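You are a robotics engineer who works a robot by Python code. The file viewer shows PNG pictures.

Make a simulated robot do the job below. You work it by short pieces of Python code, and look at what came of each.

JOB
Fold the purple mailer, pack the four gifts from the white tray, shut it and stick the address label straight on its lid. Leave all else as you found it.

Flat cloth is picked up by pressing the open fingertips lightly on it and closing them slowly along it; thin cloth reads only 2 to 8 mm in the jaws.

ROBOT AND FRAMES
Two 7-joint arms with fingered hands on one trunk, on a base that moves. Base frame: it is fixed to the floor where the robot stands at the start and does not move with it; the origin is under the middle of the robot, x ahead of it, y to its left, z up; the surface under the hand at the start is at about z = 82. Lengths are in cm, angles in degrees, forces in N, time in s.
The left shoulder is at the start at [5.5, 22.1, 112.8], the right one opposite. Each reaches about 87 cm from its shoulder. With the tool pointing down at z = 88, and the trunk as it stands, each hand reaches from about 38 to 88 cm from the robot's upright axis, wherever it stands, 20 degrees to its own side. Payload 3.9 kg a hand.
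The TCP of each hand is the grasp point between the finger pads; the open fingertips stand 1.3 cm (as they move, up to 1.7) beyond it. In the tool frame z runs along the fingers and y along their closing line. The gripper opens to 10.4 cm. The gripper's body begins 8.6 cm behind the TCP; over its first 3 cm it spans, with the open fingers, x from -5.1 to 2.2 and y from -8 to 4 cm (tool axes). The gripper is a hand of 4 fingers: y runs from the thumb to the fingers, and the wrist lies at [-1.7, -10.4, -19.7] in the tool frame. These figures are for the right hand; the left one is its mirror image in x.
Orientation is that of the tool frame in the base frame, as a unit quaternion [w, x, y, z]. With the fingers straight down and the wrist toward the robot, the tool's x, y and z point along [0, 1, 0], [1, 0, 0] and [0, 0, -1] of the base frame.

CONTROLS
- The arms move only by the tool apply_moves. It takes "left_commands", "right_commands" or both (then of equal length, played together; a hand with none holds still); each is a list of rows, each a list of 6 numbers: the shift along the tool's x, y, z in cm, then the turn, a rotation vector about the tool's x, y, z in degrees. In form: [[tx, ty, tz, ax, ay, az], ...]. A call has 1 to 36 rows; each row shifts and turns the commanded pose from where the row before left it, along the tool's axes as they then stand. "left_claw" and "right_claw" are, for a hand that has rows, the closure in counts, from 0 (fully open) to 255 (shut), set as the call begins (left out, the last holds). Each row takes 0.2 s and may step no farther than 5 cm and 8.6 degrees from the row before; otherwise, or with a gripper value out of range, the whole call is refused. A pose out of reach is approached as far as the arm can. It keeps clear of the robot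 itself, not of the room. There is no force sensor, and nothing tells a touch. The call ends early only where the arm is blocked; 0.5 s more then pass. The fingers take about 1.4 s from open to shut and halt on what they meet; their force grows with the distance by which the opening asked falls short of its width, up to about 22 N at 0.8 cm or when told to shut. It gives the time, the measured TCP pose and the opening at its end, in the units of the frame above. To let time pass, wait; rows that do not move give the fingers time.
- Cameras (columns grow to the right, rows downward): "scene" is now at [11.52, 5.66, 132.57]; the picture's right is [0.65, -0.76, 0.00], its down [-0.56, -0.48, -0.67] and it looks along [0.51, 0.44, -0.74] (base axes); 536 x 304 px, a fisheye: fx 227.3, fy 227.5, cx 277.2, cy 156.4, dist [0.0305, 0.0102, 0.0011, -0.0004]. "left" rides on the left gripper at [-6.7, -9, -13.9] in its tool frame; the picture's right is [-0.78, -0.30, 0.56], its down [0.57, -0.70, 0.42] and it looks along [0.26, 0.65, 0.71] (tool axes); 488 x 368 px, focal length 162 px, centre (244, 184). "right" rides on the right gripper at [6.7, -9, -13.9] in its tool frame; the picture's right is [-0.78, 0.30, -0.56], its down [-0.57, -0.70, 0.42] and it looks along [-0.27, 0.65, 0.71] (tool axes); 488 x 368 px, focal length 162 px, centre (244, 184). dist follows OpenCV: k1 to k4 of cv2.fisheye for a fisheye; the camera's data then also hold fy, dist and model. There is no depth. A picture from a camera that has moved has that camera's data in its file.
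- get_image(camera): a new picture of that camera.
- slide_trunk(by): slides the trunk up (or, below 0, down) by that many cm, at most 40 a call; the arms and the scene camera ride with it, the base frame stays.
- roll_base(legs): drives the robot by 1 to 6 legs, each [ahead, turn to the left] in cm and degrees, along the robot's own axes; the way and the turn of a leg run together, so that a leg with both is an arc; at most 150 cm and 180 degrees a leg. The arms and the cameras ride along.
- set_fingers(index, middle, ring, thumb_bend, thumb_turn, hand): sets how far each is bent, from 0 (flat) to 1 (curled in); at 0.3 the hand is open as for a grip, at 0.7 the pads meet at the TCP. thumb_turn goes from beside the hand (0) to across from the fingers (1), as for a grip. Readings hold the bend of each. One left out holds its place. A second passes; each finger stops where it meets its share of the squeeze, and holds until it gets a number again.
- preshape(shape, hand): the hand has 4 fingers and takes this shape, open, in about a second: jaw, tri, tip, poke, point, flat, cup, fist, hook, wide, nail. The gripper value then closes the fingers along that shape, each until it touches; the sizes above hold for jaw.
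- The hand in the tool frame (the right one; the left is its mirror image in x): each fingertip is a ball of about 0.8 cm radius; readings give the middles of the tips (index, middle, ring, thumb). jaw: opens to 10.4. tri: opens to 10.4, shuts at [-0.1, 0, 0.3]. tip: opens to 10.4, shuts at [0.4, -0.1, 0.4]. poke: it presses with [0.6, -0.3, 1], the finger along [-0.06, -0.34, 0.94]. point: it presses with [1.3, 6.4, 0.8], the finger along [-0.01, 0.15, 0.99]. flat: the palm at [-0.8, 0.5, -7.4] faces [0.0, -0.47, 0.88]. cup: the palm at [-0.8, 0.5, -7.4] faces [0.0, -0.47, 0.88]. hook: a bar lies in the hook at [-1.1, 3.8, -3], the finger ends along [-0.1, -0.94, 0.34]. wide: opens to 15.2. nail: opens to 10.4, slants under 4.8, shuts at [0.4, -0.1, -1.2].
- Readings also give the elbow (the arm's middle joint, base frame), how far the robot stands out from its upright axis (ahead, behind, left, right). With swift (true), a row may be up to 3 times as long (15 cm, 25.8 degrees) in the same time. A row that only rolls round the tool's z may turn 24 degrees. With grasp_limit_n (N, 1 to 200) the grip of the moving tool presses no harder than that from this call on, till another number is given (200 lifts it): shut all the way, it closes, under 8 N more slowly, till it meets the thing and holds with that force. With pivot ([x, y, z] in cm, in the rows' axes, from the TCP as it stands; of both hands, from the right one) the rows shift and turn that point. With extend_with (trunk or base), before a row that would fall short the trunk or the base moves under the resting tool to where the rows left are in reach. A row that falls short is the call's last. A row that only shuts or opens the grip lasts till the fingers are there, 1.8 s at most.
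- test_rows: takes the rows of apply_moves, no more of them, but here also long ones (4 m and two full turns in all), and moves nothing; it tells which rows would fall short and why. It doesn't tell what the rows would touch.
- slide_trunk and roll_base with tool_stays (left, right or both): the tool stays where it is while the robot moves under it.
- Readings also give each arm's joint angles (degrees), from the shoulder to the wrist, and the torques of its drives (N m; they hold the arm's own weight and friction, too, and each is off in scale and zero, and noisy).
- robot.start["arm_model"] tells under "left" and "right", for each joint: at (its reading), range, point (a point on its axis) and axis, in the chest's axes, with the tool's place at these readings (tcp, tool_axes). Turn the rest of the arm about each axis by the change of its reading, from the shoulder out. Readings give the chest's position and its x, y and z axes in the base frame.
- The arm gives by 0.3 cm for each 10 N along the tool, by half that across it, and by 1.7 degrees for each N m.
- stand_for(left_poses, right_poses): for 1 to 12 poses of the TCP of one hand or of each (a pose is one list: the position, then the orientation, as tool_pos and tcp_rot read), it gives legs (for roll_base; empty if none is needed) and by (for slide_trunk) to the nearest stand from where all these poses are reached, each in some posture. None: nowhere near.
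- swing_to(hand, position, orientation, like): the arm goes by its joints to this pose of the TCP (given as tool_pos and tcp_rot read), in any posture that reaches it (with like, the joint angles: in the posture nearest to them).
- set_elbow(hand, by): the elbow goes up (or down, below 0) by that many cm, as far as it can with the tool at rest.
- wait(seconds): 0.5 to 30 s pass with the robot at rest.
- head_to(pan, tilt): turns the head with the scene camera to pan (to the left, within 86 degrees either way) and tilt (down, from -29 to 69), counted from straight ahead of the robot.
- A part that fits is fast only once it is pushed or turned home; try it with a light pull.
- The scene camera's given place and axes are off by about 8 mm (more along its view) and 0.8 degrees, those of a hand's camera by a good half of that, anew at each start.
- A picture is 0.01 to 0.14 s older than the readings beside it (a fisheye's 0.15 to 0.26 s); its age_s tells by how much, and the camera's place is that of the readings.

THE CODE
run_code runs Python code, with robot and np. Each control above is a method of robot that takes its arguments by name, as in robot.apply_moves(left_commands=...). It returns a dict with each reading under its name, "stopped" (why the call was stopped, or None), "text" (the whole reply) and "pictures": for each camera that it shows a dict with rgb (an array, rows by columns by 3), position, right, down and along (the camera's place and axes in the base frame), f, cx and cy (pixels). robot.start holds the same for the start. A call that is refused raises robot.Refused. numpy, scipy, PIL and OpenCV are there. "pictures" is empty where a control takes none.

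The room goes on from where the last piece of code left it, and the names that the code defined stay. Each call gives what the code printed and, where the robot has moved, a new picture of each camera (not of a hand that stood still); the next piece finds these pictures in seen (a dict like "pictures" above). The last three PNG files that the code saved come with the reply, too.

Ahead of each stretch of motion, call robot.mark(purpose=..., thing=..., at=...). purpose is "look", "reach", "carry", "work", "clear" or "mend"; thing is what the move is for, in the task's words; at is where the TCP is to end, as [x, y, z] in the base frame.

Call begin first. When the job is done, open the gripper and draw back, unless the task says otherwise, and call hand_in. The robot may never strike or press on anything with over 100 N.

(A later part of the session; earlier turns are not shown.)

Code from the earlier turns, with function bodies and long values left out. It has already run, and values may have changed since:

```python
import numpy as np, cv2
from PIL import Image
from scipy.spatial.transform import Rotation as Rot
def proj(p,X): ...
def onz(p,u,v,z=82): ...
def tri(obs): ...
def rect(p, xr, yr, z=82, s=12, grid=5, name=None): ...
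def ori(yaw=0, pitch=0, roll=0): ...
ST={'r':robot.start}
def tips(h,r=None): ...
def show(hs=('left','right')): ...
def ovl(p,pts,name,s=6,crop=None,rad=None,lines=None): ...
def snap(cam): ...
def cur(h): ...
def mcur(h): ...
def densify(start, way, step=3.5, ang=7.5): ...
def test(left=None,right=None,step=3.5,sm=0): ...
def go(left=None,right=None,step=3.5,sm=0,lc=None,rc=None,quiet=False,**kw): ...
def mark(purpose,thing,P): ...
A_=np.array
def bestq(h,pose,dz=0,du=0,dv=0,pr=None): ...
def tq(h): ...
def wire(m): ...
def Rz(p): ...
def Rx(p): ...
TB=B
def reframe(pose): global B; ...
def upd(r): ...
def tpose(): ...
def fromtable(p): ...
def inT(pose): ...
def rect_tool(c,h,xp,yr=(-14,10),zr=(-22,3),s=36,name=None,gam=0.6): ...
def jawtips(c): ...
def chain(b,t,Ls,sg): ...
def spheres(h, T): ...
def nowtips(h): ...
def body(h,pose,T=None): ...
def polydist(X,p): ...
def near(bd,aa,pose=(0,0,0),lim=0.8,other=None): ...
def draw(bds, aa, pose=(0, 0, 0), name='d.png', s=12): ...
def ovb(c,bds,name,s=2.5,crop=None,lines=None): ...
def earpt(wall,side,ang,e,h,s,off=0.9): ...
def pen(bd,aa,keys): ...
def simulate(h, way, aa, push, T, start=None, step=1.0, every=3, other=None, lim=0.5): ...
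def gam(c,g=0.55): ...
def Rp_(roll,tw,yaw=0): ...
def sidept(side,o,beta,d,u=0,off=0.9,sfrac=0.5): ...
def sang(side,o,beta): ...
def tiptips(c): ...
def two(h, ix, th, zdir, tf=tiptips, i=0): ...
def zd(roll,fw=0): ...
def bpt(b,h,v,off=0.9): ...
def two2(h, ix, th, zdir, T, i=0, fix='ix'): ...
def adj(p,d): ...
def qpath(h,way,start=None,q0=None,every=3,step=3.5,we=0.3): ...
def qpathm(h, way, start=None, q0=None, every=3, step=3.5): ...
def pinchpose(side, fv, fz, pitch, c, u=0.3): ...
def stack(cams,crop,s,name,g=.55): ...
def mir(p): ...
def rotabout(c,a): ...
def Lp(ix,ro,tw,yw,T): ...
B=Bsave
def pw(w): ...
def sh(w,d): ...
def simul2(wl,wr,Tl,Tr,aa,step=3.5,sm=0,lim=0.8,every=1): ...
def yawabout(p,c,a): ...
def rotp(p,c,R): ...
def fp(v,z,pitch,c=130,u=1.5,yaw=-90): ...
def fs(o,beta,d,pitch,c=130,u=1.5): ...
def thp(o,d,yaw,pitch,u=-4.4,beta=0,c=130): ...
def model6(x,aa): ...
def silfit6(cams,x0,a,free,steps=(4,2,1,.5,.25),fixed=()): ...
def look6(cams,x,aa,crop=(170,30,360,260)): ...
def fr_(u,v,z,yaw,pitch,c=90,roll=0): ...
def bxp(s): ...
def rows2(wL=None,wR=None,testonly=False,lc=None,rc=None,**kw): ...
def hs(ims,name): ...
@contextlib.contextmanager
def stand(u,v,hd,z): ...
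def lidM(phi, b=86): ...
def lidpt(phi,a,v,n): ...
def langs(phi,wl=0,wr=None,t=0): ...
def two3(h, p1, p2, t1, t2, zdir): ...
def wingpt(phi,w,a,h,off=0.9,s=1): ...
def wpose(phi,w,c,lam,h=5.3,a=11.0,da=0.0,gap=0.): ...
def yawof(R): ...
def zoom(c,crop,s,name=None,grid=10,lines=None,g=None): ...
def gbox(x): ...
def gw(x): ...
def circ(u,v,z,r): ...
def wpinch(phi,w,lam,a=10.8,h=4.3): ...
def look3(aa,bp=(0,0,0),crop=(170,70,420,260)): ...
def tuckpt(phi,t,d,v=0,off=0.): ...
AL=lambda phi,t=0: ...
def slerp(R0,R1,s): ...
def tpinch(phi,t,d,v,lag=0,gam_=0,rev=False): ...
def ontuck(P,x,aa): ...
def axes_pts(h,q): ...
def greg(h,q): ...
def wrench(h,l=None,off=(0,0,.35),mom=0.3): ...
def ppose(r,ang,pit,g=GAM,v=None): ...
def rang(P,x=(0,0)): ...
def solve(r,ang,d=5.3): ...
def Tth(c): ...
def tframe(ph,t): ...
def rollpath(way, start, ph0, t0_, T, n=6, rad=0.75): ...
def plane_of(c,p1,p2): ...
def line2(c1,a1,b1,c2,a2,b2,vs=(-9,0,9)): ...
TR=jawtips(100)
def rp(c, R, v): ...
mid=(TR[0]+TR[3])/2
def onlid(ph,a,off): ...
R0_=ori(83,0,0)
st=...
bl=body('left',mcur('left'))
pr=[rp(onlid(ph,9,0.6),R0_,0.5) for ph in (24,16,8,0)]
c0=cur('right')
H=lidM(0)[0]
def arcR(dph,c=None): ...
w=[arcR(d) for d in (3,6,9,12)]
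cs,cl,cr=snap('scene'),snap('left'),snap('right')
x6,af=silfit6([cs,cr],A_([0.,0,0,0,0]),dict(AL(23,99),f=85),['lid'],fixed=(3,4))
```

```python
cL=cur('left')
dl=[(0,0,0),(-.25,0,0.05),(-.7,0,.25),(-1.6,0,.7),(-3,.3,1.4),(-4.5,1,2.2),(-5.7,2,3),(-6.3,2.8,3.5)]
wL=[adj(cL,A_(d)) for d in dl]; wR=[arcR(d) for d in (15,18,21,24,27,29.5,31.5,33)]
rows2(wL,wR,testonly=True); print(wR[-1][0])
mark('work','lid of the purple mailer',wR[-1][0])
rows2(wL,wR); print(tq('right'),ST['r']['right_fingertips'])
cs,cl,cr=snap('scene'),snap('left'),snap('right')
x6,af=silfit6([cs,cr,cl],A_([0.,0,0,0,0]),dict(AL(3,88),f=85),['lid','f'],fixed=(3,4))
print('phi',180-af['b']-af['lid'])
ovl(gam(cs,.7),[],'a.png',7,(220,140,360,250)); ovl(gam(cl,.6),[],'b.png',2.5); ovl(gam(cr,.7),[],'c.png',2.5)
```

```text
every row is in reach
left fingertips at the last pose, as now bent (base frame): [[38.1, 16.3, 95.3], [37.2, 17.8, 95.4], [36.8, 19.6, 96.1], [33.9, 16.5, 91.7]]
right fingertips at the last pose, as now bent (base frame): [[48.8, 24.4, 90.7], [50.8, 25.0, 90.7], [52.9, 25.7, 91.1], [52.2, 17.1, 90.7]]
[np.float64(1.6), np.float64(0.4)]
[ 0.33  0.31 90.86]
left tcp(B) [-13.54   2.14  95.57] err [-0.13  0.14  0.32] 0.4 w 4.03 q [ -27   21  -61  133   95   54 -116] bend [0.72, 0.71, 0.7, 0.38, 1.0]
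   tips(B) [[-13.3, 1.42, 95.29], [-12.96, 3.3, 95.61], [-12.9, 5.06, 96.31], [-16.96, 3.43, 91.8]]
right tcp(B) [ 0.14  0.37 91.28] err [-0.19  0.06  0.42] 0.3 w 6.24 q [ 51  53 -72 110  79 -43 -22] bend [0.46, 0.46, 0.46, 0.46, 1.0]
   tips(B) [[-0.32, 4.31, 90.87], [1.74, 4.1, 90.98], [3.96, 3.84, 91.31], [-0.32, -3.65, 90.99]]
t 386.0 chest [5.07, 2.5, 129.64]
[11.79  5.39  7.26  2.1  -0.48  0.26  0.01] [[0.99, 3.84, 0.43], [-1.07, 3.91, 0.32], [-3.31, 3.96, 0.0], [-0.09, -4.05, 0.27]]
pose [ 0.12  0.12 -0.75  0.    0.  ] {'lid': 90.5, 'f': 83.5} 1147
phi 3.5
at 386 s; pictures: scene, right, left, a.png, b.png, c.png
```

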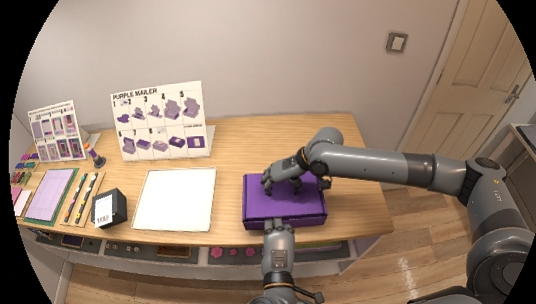

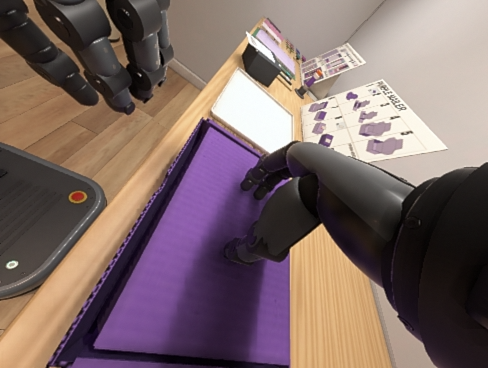

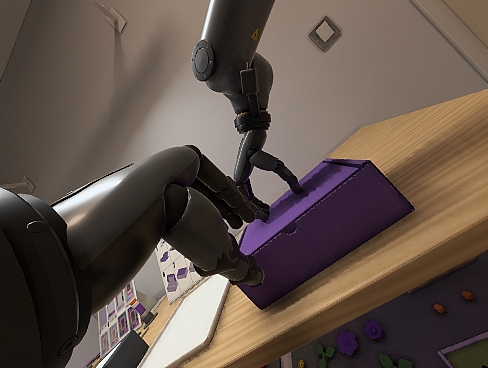

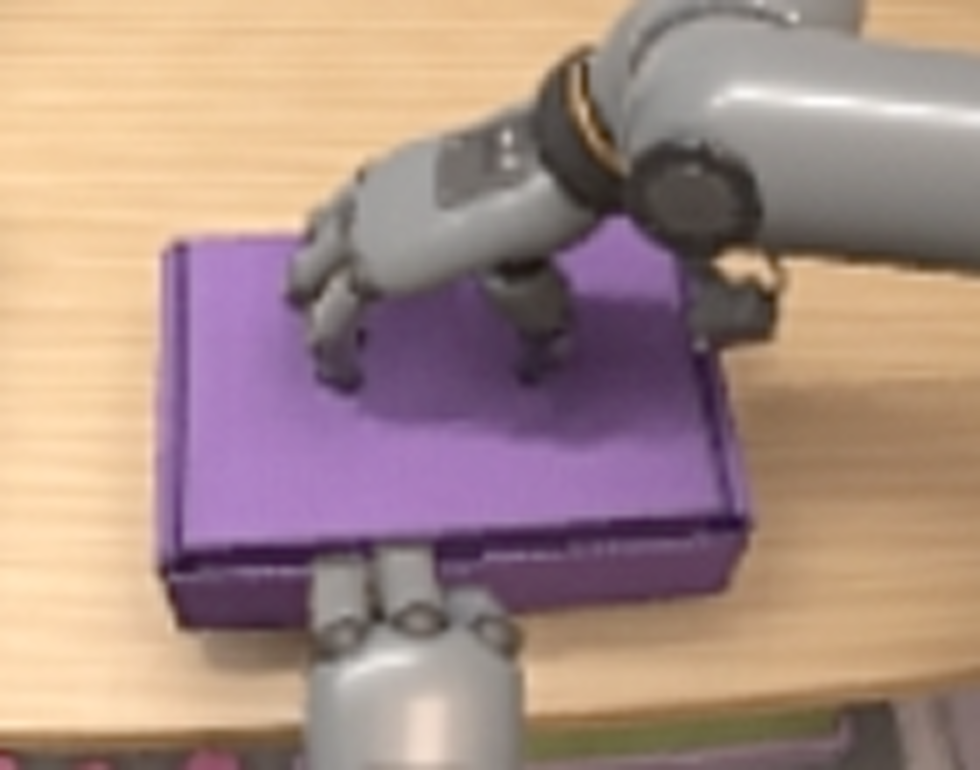

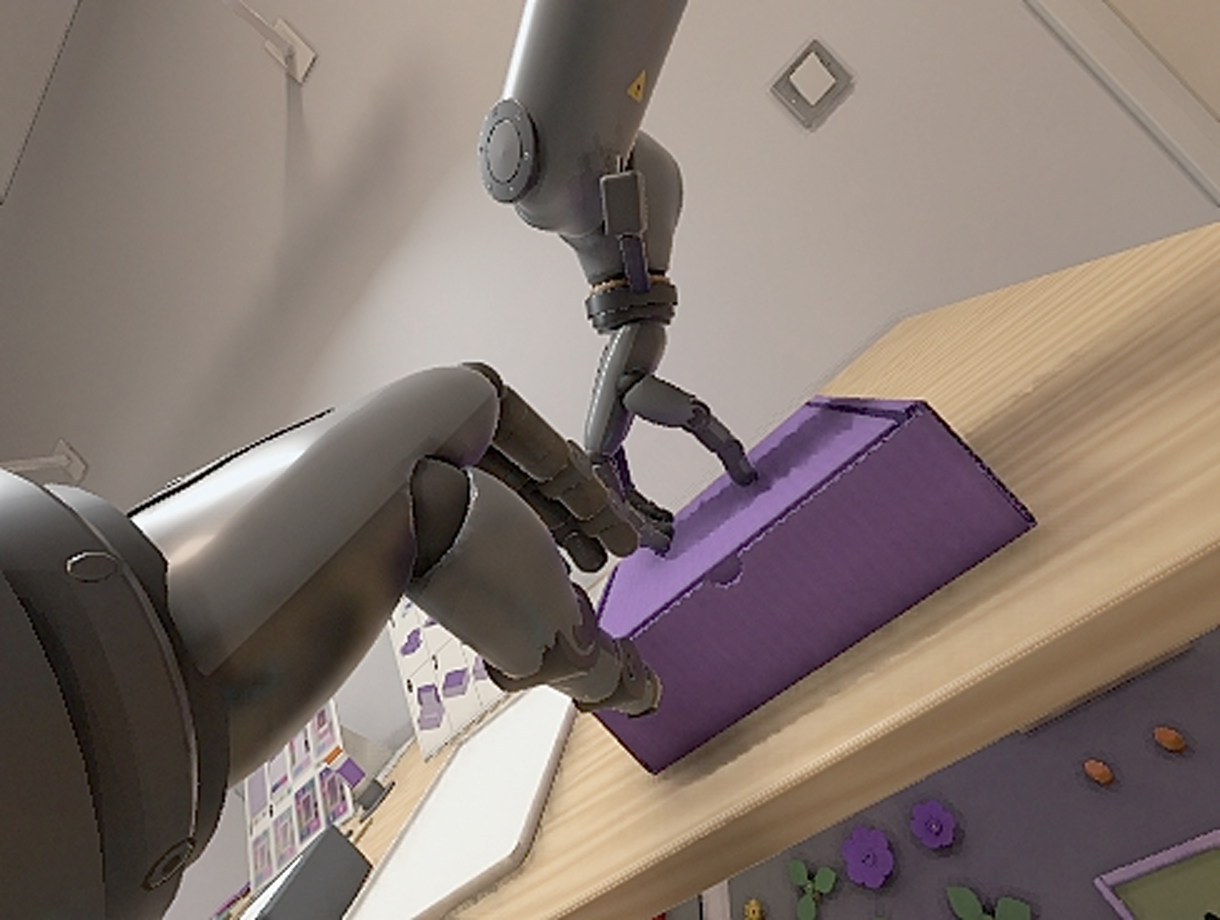

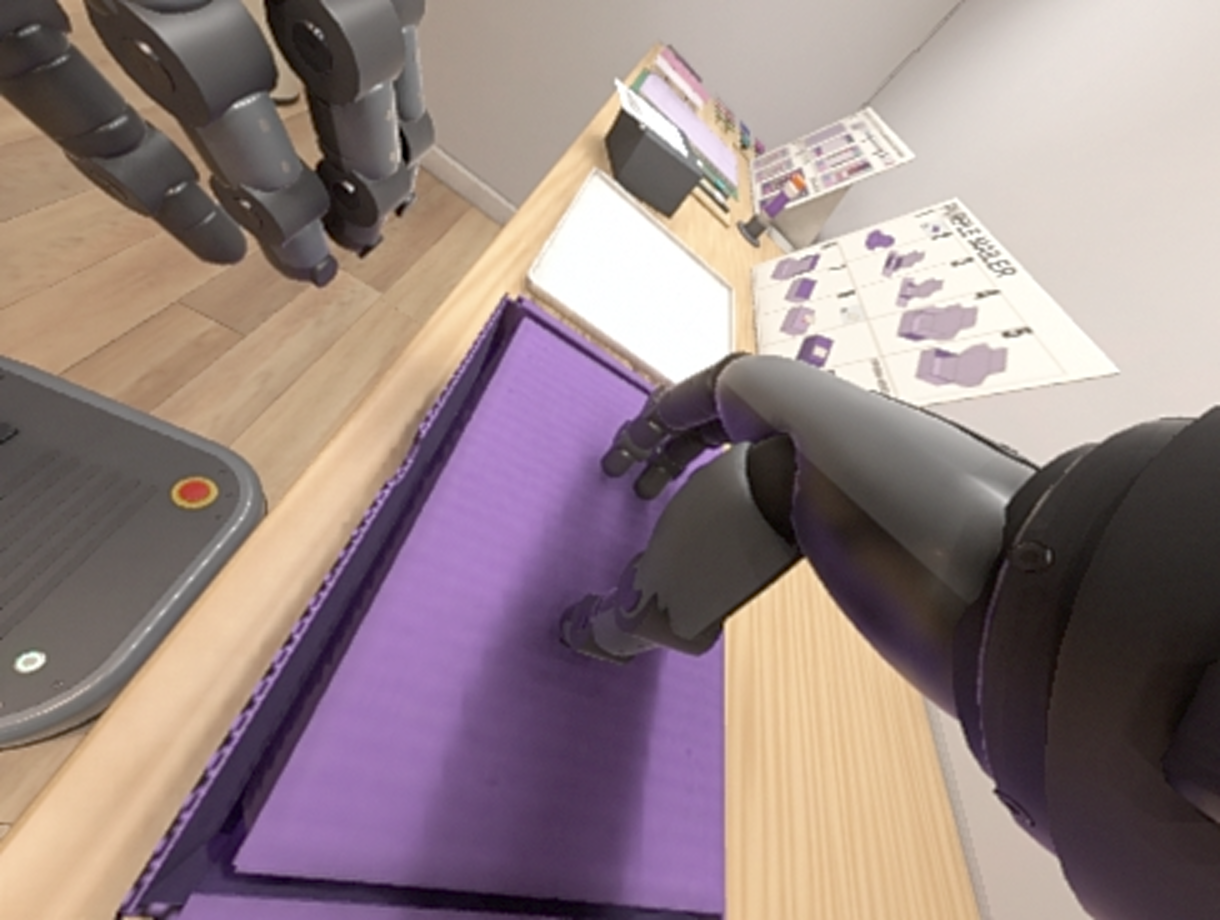

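```python
aa=dict(AL(0,88),f=85)
def vis(aa,x=np.zeros(5)):
    m=model6(x,aa); return wire({k:m[k] for k in ('f','lid','oR','sR','oL','sL')})
zoom(cl,(300,140,430,230),9,'a.png',g=0.55); zoom(cr,(30,300,310,368),5,'b.png',g=0.7); zoom(cr,(160,100,280,190),9,'c.png',g=0.7)
```

```text
at 386 s; pictures: a.png, b.png, c.png
```

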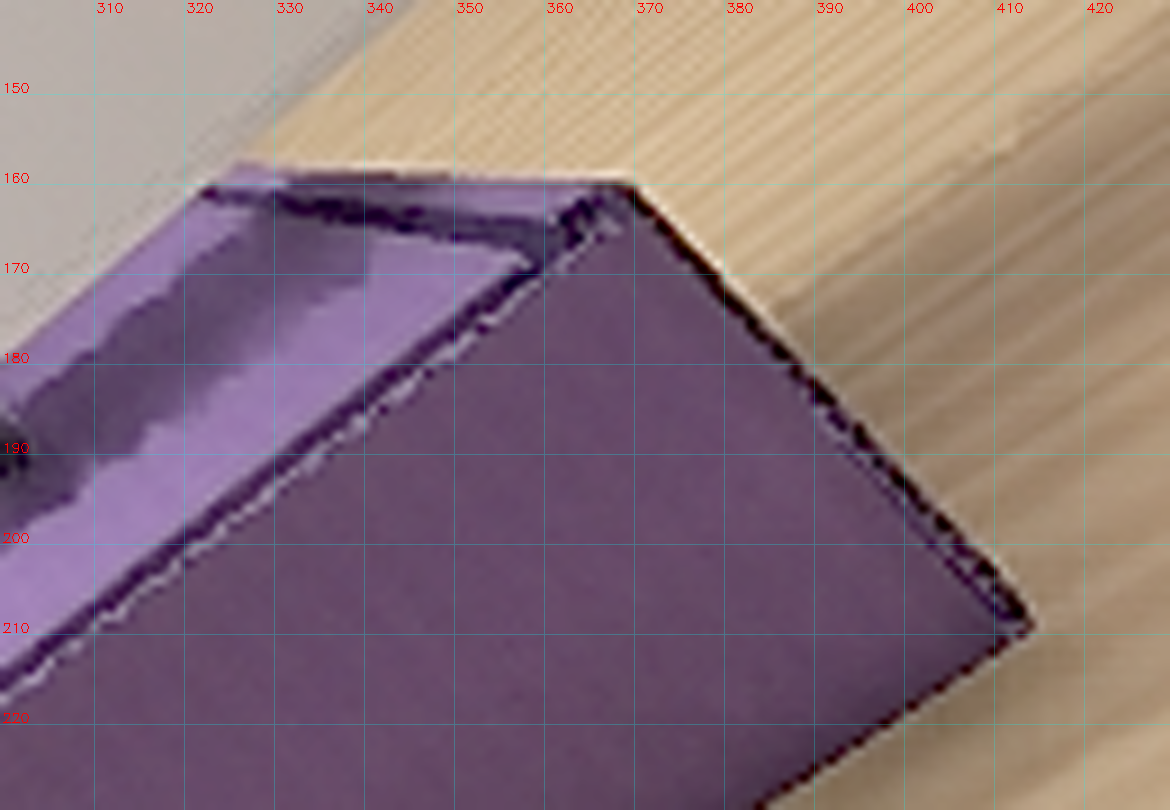

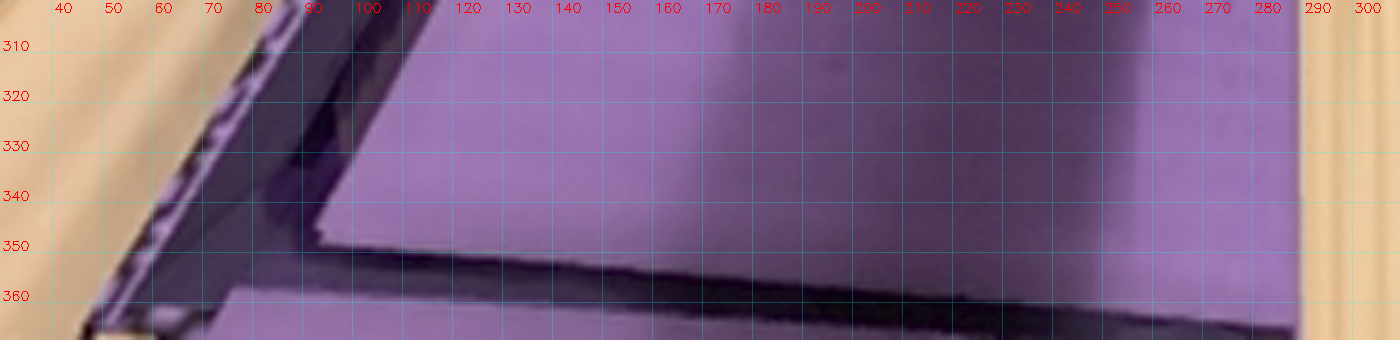

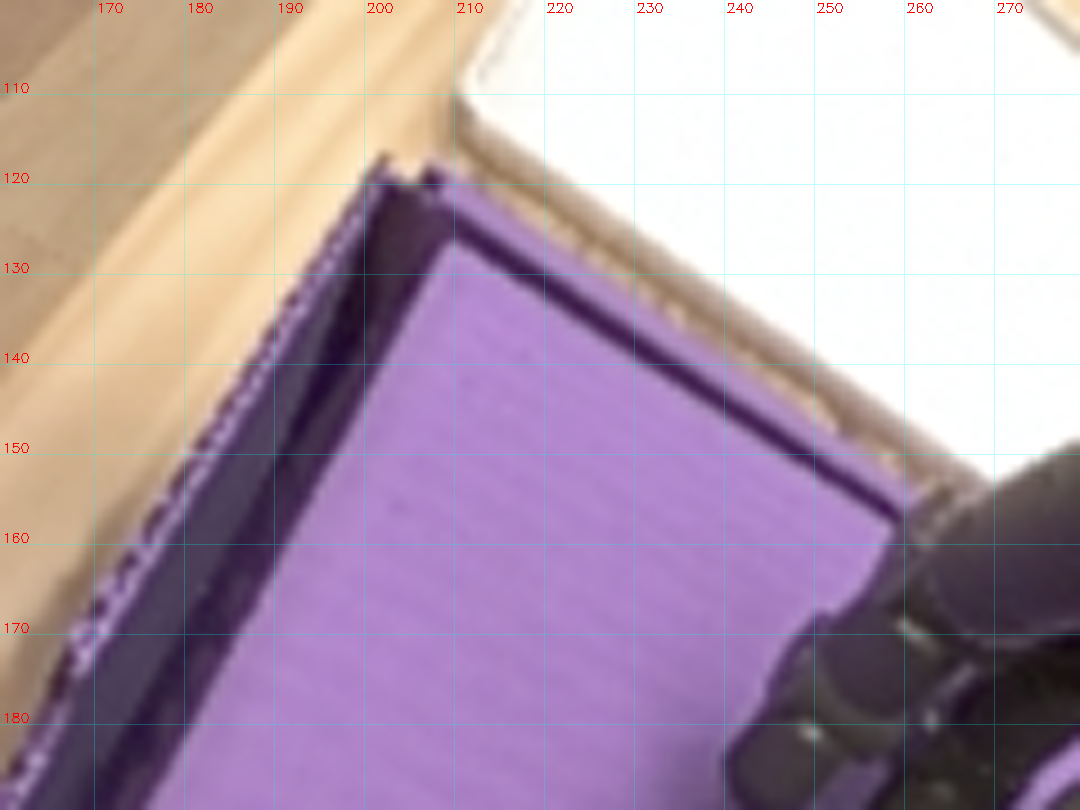

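```python
for n,a,b in (('lid corner R',(358,168.3),(93,348.5)),('side top front inner R',(361.5,164.3),(76,357)),('front wall top R',(368.5,160.3),(46,365))):
    X,e=tri([(cl,*a),(cr,*b)]); print(n,X.round(2),np.round(e,2))
print('base corner',onz(cl,414,209,82).round(2))
for z in (90.0,90.3):
    print(z,'R cam:',[onz(cr,*p,z).round(2).tolist() for p in ((93,348.5),(76,357),(48,364),(289,365.5),(210,126.5),(207,122),(202,117))])
print('hinge',line2(cl,(322,161),(300,179.5),cr,(289,365),(289.5,260)))
```

```text
lid corner R [ -7.14 -11.04  90.06] [0.09 0.09]
side top front inner R [ -7.71 -11.39  90.37] [0.03 0.03]
front wall top R [ -8.73 -11.76  90.59] [0.07 0.07]
base corner [ -7.25 -12.22  82.  ]
90.0 R cam: [[-7.16, -11.14, 90.0], [-7.72, -11.5, 90.0], [-8.7, -11.8, 90.0], [8.19, -11.2, 90.0], [-7.17, 11.04, 90.0], [-7.79, 11.51, 90.0], [-8.68, 11.82, 90.0]]
90.3 R cam: [[-7.17, -11.08, 90.3], [-7.72, -11.44, 90.3], [-8.68, -11.73, 90.3], [7.87, -11.14, 90.3], [-7.18, 10.66, 90.3], [-7.79, 11.12, 90.3], [-8.66, 11.43, 90.3]]
hinge [[7.64, -9.0, 90.55], [7.59, 0.0, 90.7], [7.53, 9.0, 90.86]]
at 386 s; pictures: none, as the robot has not moved
```

```python
zoom(cs,(80,178,140,240),14,'a.png'); zoom(cr,(230,20,300,95),12,'b.png'); zoom(cs,(115,115,215,168),11,'c.png',grid=1000)
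```

```text
at 386 s; pictures: a.png, b.png, c.png
```

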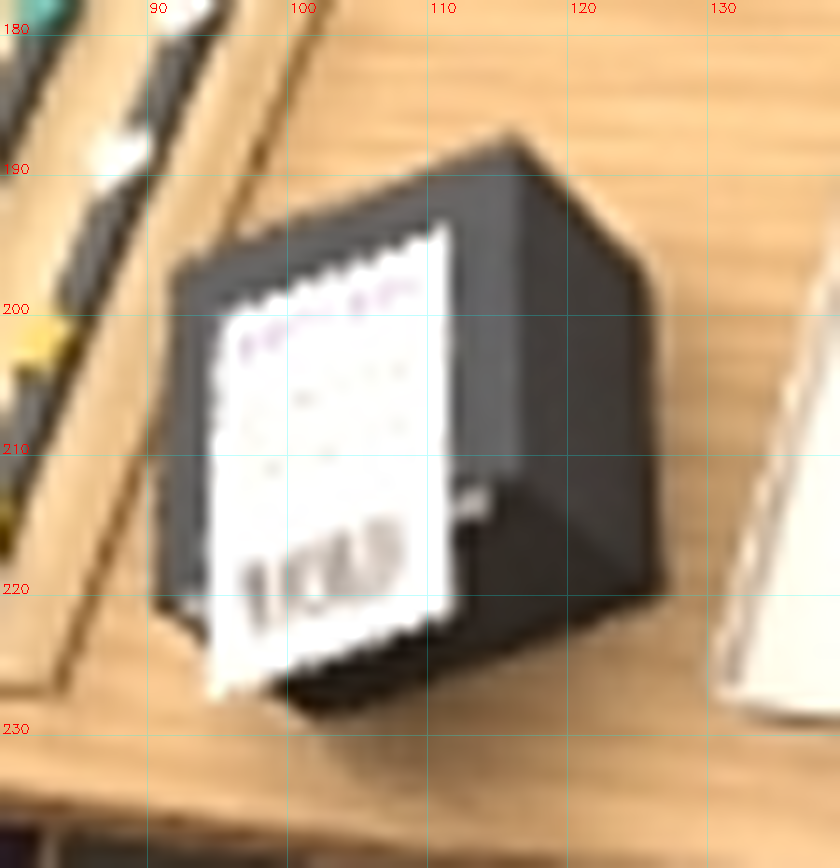

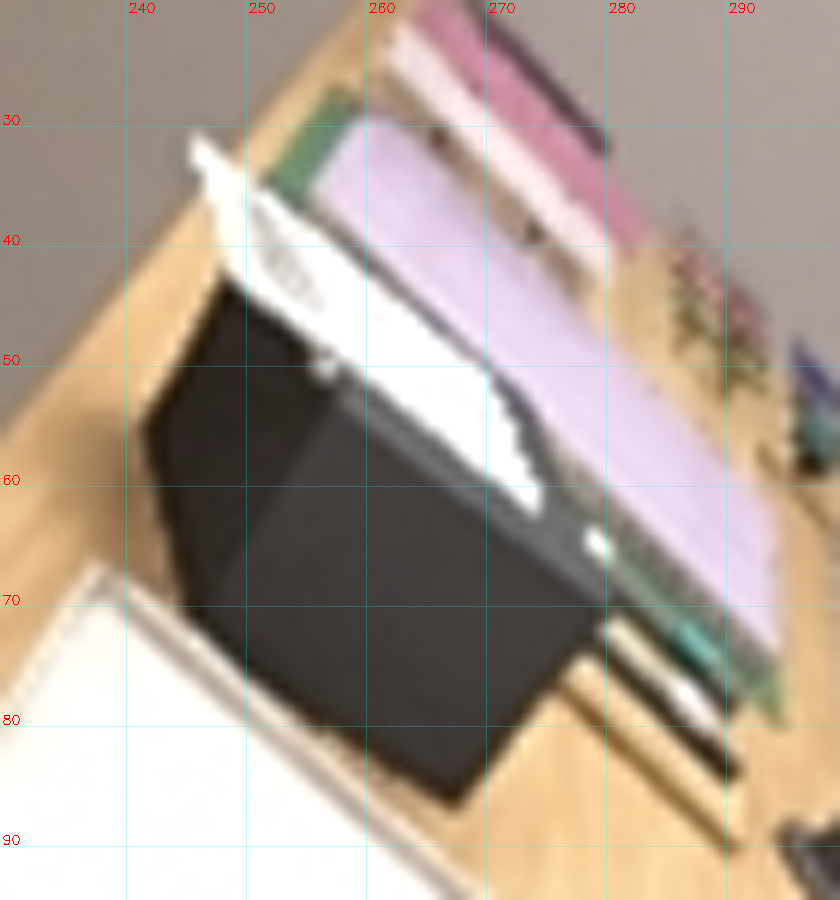

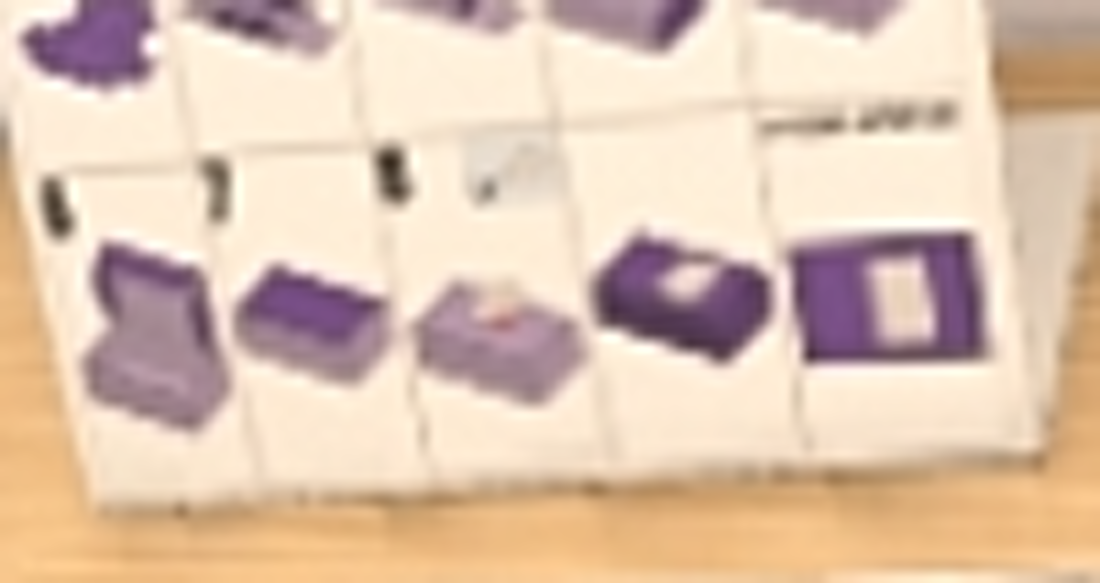

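```python
pts={'NL':((94.3,227.5),(245.5,30.5)),'NR':((111.8,221.3),(248.5,42.5)),'FR':((111.5,193.5),(275,62.5)),'FL':((94.8,199.8),(270,50.7)),
 'dTFR':((116.3,186.7),(281,70)),'dTNR':((116.5,211.5),(258,53)),'dBNR':((127,220),(245.5,71)),'dBFR':((126,197),(267.5,87)),'dBNL':((102.5,229),(241.5,55)),'barR':((113.5,213.5),(256.5,50))}
LP={}
for k,(a,b) in pts.items():
    X,e=tri([(cs,*a),(cr,*b)]); LP[k]=X; print(k,X.round(2),np.round(e,2), 'scene@92',onz(cs,*a,92).round(1))
print(onz(cs,127,220,82).round(2),onz(cs,126,197,82).round(2),onz(cs,102.5,229,82).round(2))
cs_lab,cr_lab=cs,cr
print(B.o if hasattr(B,'o') else vars(B))
rect(cs,(-15,20),(45,80),z=92,s=22,name='a.png')
```

```text
NL [-11.45  65.41  89.25] [0.05 0.05] scene@92 [-12.6  62.6  92. ]
NR [-8.66 58.28 89.09] [0.01 0.01] scene@92 [-9.9 55.7 92. ]
FR [ 2.22 62.49 89.32] [0.08 0.08] scene@92 [ 0.6 59.9 92. ]
FL [-0.69 69.83 89.31] [0.17 0.17] scene@92 [-2. 67. 92.]
dTFR [ 5.3  61.48 89.18] [0.06 0.06] scene@92 [ 3.5 58.8 92. ]
dTNR [-4.69 57.71 88.91] [0.07 0.07] scene@92 [-6.3 54.9 92. ]
dBNR [-5.01 57.   82.61] [0.06 0.06] scene@92 [-9.2 49.6 92. ]
dBFR [ 5.14 61.27 82.03] [0.06 0.06] scene@92 [-0.8 52.8 92. ]
dBNL [-8.91 68.2  82.05] [0.06 0.06] scene@92 [-12.9  58.7  92. ]
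barR [-5.53 58.75 88.97] [0.08 0.08] scene@92 [-7.1 56.  92. ]
[-4.66 57.52 82.  ] [ 5.24 61.32 82.  ] [-8.95 68.21 82.  ]
[50.82 20.57  0.  ]
at 386 s; pictures: a.png
```

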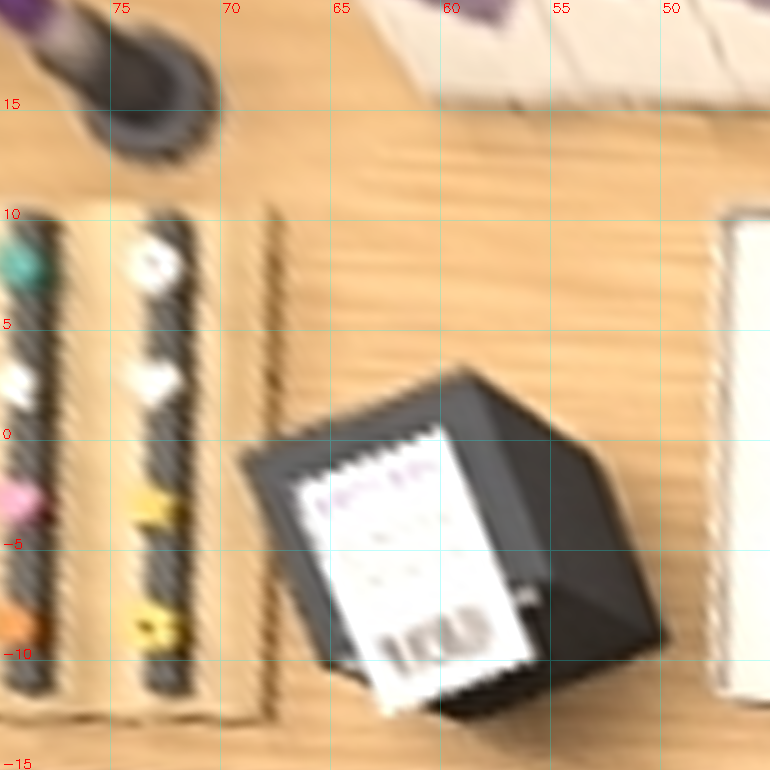

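```python
NL_=(LP['NL']+LP['NR'])/2; FL_=(LP['FL']+LP['FR'])/2; dl_=FL_-NL_; psi=np.degrees(np.arctan2(dl_[1],dl_[0])); print(NL_.round(2),psi,np.linalg.norm(dl_))
print('table edge at v=60:',B.l(TB.w([-18.2,65,82])).round(1))
dirv=Rz(psi)[:,0]
pre=(NL_-5.5*dirv+[0,0,0.8],ori(psi,75,0))
cL=cur('left')
wL=[(A_([-15.5,25,97]),slerp(cL[1],pre[1],0.4),4.5),(A_([-17,48,93.5]),slerp(cL[1],pre[1],0.85),4.5),pre+(3,)]
c0=cur('right'); wR=[(c0[0]+[0,0,2],c0[1],0.7),(A_([6,-5,99]),c0[1],1.2)]
bestq('left',pre,pr='pre'); qpathm('left',wL,every=2); test(left=wL,right=wR,sm=2)
g=(NL_+1.2*dirv,ori(psi,75,0)); test(left=wL+[g])
for p in densify(cL,wL): print(p[0].round(0),near(body('left',p,135),AL(0,88),lim=3),end='; ')
```

```text
[-10.06  61.84  89.17] 21.73564447173116 11.64972581499522
table edge at v=60: [-11.9  59.6  82. ]
pre l [-25  67 -41  73 -90 -88 170] 2.7 34.03 elb [-49.  51. 117.]
   0 [ -29   27  -58  135   92   55 -110] 0.0
   2 [-33  39 -53 140  87  57 -97] 0.0
   4 [-38  50 -46 142  83  61 -83] 0.0
   6 [-43  59 -39 139  80  67 -68] 0.0
   8 [-45  63 -34 131  78  73 -55] 0.0
   10 [-44  65 -30 121  78  79 -42] 0.0
   12 [-41  64 -29 110  78  82 -33] 0.0
   14 [-37  62 -29 100  79  82 -26] 0.0
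   16 [-31  60 -30  88  79  82 -18] 0.0
17 rows: every row is in reach
left fingertips at the last pose, as now bent (base frame): [[12.4, 68.2, 90.3], [11.2, 69.5, 90.5], [9.7, 70.8, 90.9], [10.3, 68.1, 85.2]]
right fingertips at the last pose, as now bent (base frame): [[56.2, 22.0, 98.8], [58.2, 22.6, 98.8], [60.3, 23.3, 99.2], [59.6, 14.8, 98.9]]
19 rows: every row is in reach
left fingertips at the last pose, as now bent (base frame): [[17.0, 73.1, 89.4], [15.8, 74.4, 89.7], [14.3, 75.7, 90.1], [14.9, 73.0, 84.4]]
[-14.   6.  96.] {}; [-14.  10.  96.] {}; [-14.  14.  96.] {}; [-15.  17.  96.] {}; [-15.  21.  97.] {}; [-16.  25.  97.] {}; [-16.  29.  96.] {}; [-16.  33.  96.] {}; [-16.  36.  95.] {}; [-16.  40.  95.] {}; [-17.  44.  94.] {}; [-17.  48.  94.] {}; [-17.  50.  93.] {}; [-16.  53.  92.] {}; [-16.  55.  91.] {}; [-16.  57.  91.] {}; [-15.  60.  90.] {};
at 386 s; pictures: scene
```

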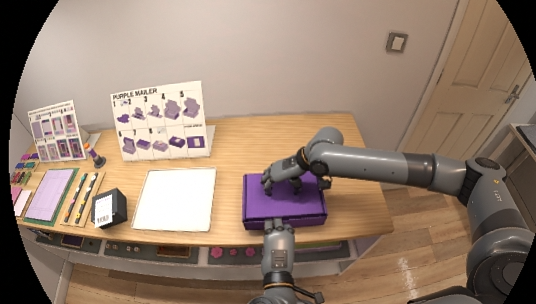

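```python
mark('reach','address label',pre[0])
upd(robot.preshape(shape='tri',hand='left'))
wL=[(A_([-14,14,94.5]),slerp(cL[1],pre[1],0.15),4.5),(A_([-13.5,28,93]),slerp(cL[1],pre[1],0.4),4.5),(A_([-15.5,48,91.5]),slerp(cL[1],pre[1],0.85),4.5),pre+(3,)]
wR=[(c0[0]+[0,0,2],c0[1],0.6),(A_([6,-4,98]),c0[1],1.2)]
test(left=wL,right=wR,sm=2)
go(left=wL,right=wR,sm=2,lc=130,rc=165); print(ST['r']['left_fingertips'],ST['r']['right_fingertips'])
cs,cl,cr=snap('scene'),snap('left'),snap('right')
Lq=[A_([LP[k] for k in ('NL','NR','FR','FL','NL')])]
ovl(cs,[],'a.png',4,(60,130,380,280),lines=Lq); ovl(cl,[],'b.png',2.5,lines=Lq); ovl(gam(cr,.7),[],'c.png',2.5)
```

```text
16 rows: every row is in reach
left fingertips at the last pose, as now bent (base frame): [[13.8, 68.9, 95.8], [12.2, 70.6, 95.9], [5.8, 66.6, 90.9], [10.6, 67.4, 84.4]]
right fingertips at the last pose, as now bent (base frame): [[55.7, 22.9, 97.8], [57.7, 23.5, 97.8], [59.8, 24.2, 98.2], [59.0, 15.6, 97.9]]
left tcp(B) [-15.25  59.93  90.23] err [-0.08  0.12  0.26] 0.2 w 5.08 q [-32  59 -28  89  78  81 -18] bend [0.51, 0.5, 0.95, 0.51, 1.0]
   tips(B) [[-13.68, 59.41, 93.29], [-14.51, 61.38, 93.31], [-21.36, 60.74, 90.91], [-15.82, 59.69, 86.93]]
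right tcp(B) [ 5.86 -4.03 98.07] err [-0.14 -0.03  0.07] 0.3 w 3.7 q [ 57  57 -65 104  95 -51 -33] bend [0.56, 0.56, 0.56, 0.56, 1.0]
   tips(B) [[5.36, -1.3, 97.66], [7.29, -1.63, 97.68], [9.49, -1.78, 98.03], [5.42, -6.66, 97.81]]
t 391.6 chest [4.92, 2.57, 129.77]
[[-1.06, 3.28, 0.42], [1.08, 3.29, 0.37], [3.01, -0.75, -5.37], [-0.01, -3.35, 0.26]] [[0.87, 2.64, 0.42], [-1.09, 2.58, 0.4], [-3.29, 2.73, 0.05], [0.07, -2.66, 0.25]]
at 392 s; pictures: scene, right, left, a.png, b.png, c.png
```

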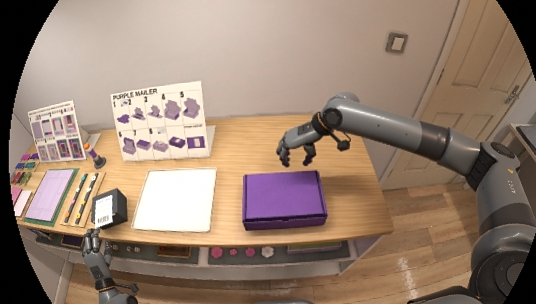

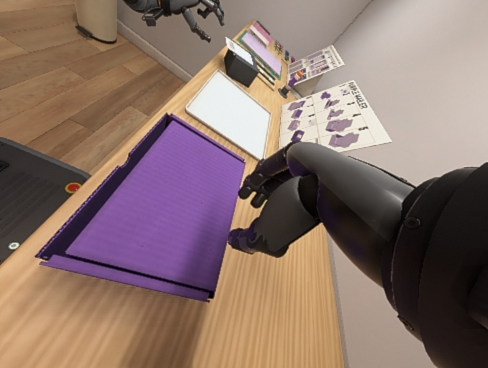

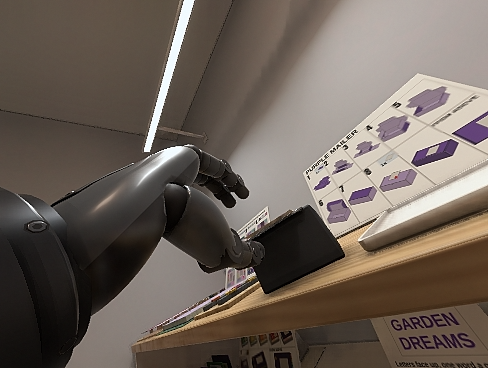

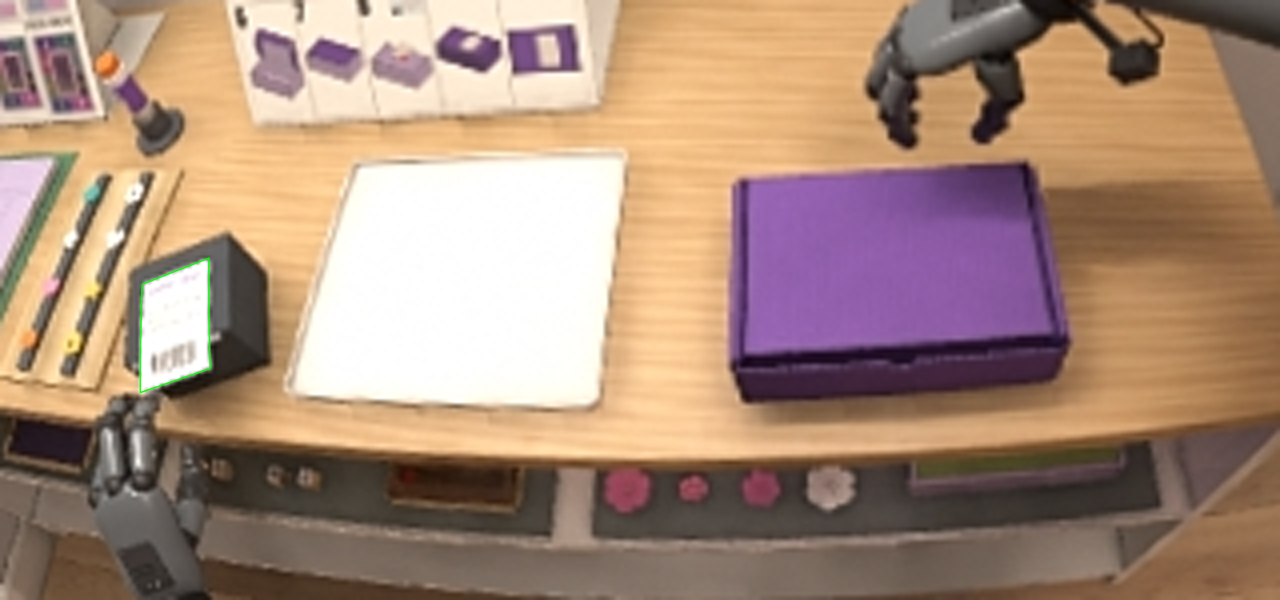

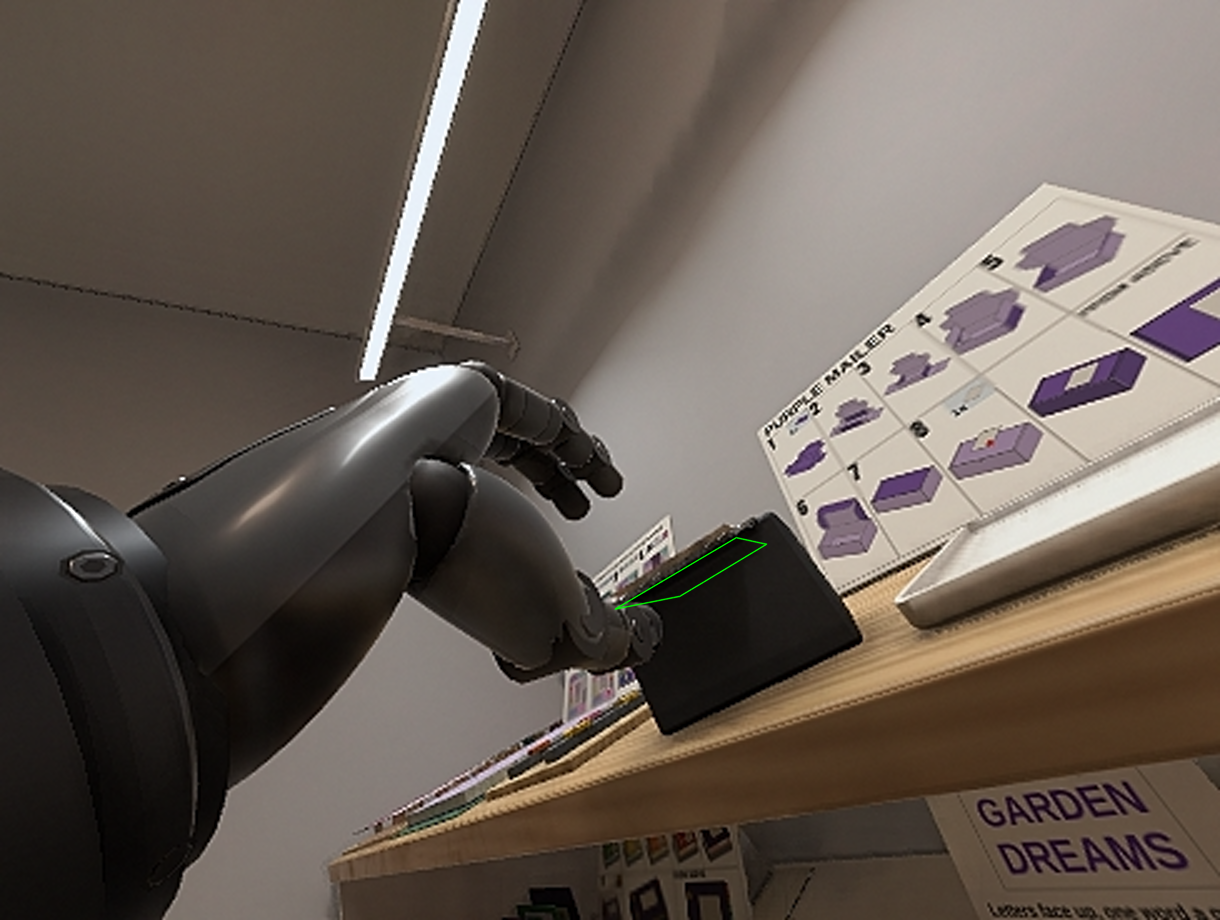

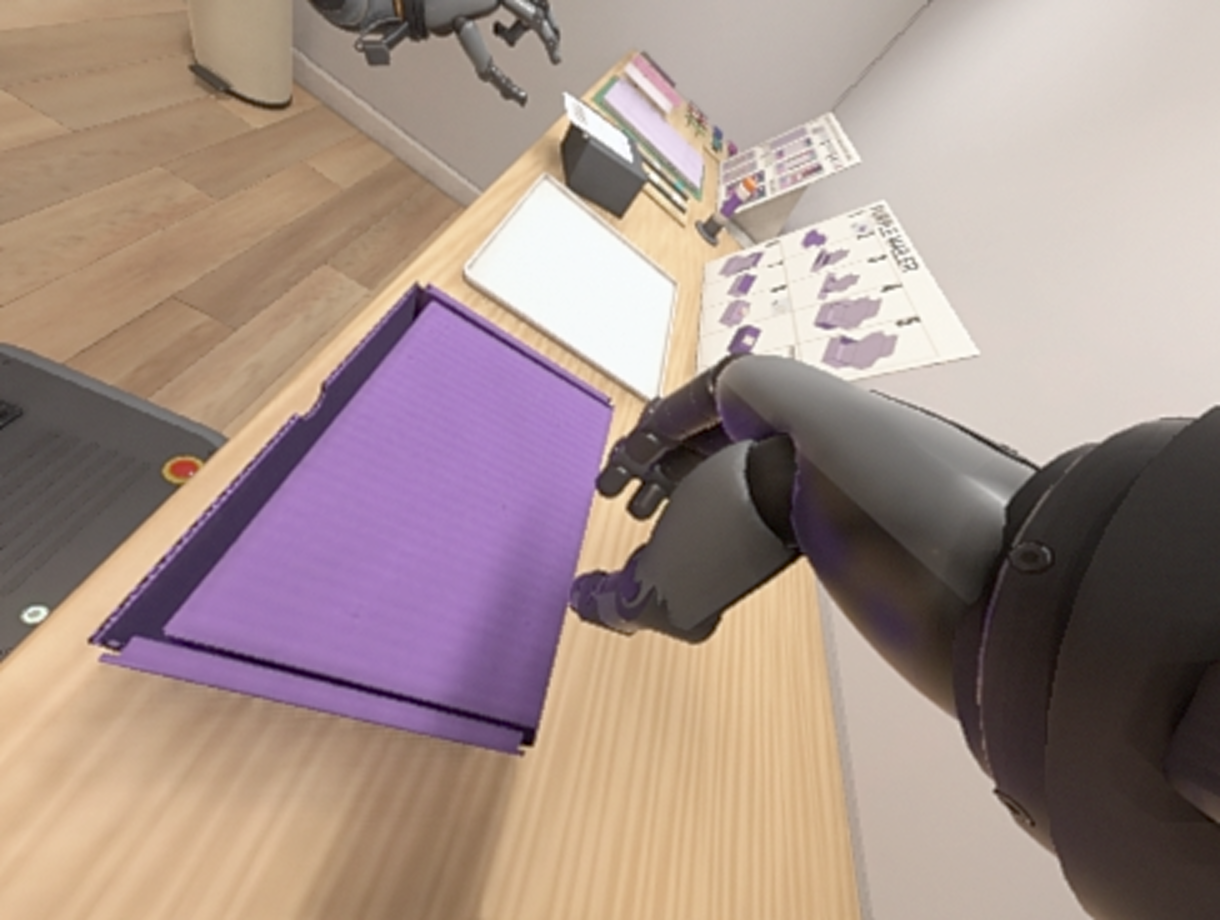

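```python
TL=B.l(tips('left'))
def z2(c,crop,s,name,g=None,lines=None,pts=()):
    im=ovl(gam(c,g) if g else c,pts,None,s,crop,rad=0.8,lines=lines); Image.fromarray(im).save(name)
zoom(cl,(215,170,325,260),10,'a.png',g=0.5); z2(cr,(185,0,270,70),13,'b.png',None,Lq,TL); z2(cs,(75,185,135,250),14,'c.png',None,Lq,TL)
print(cl['position'], proj(cl,A_([LP['NL'],LP['NR']])))
```

```text
[-27.15  48.02  85.91] [[245.65 243.13]
 [294.   214.59]]
at 392 s; pictures: a.png, b.png, c.png
```

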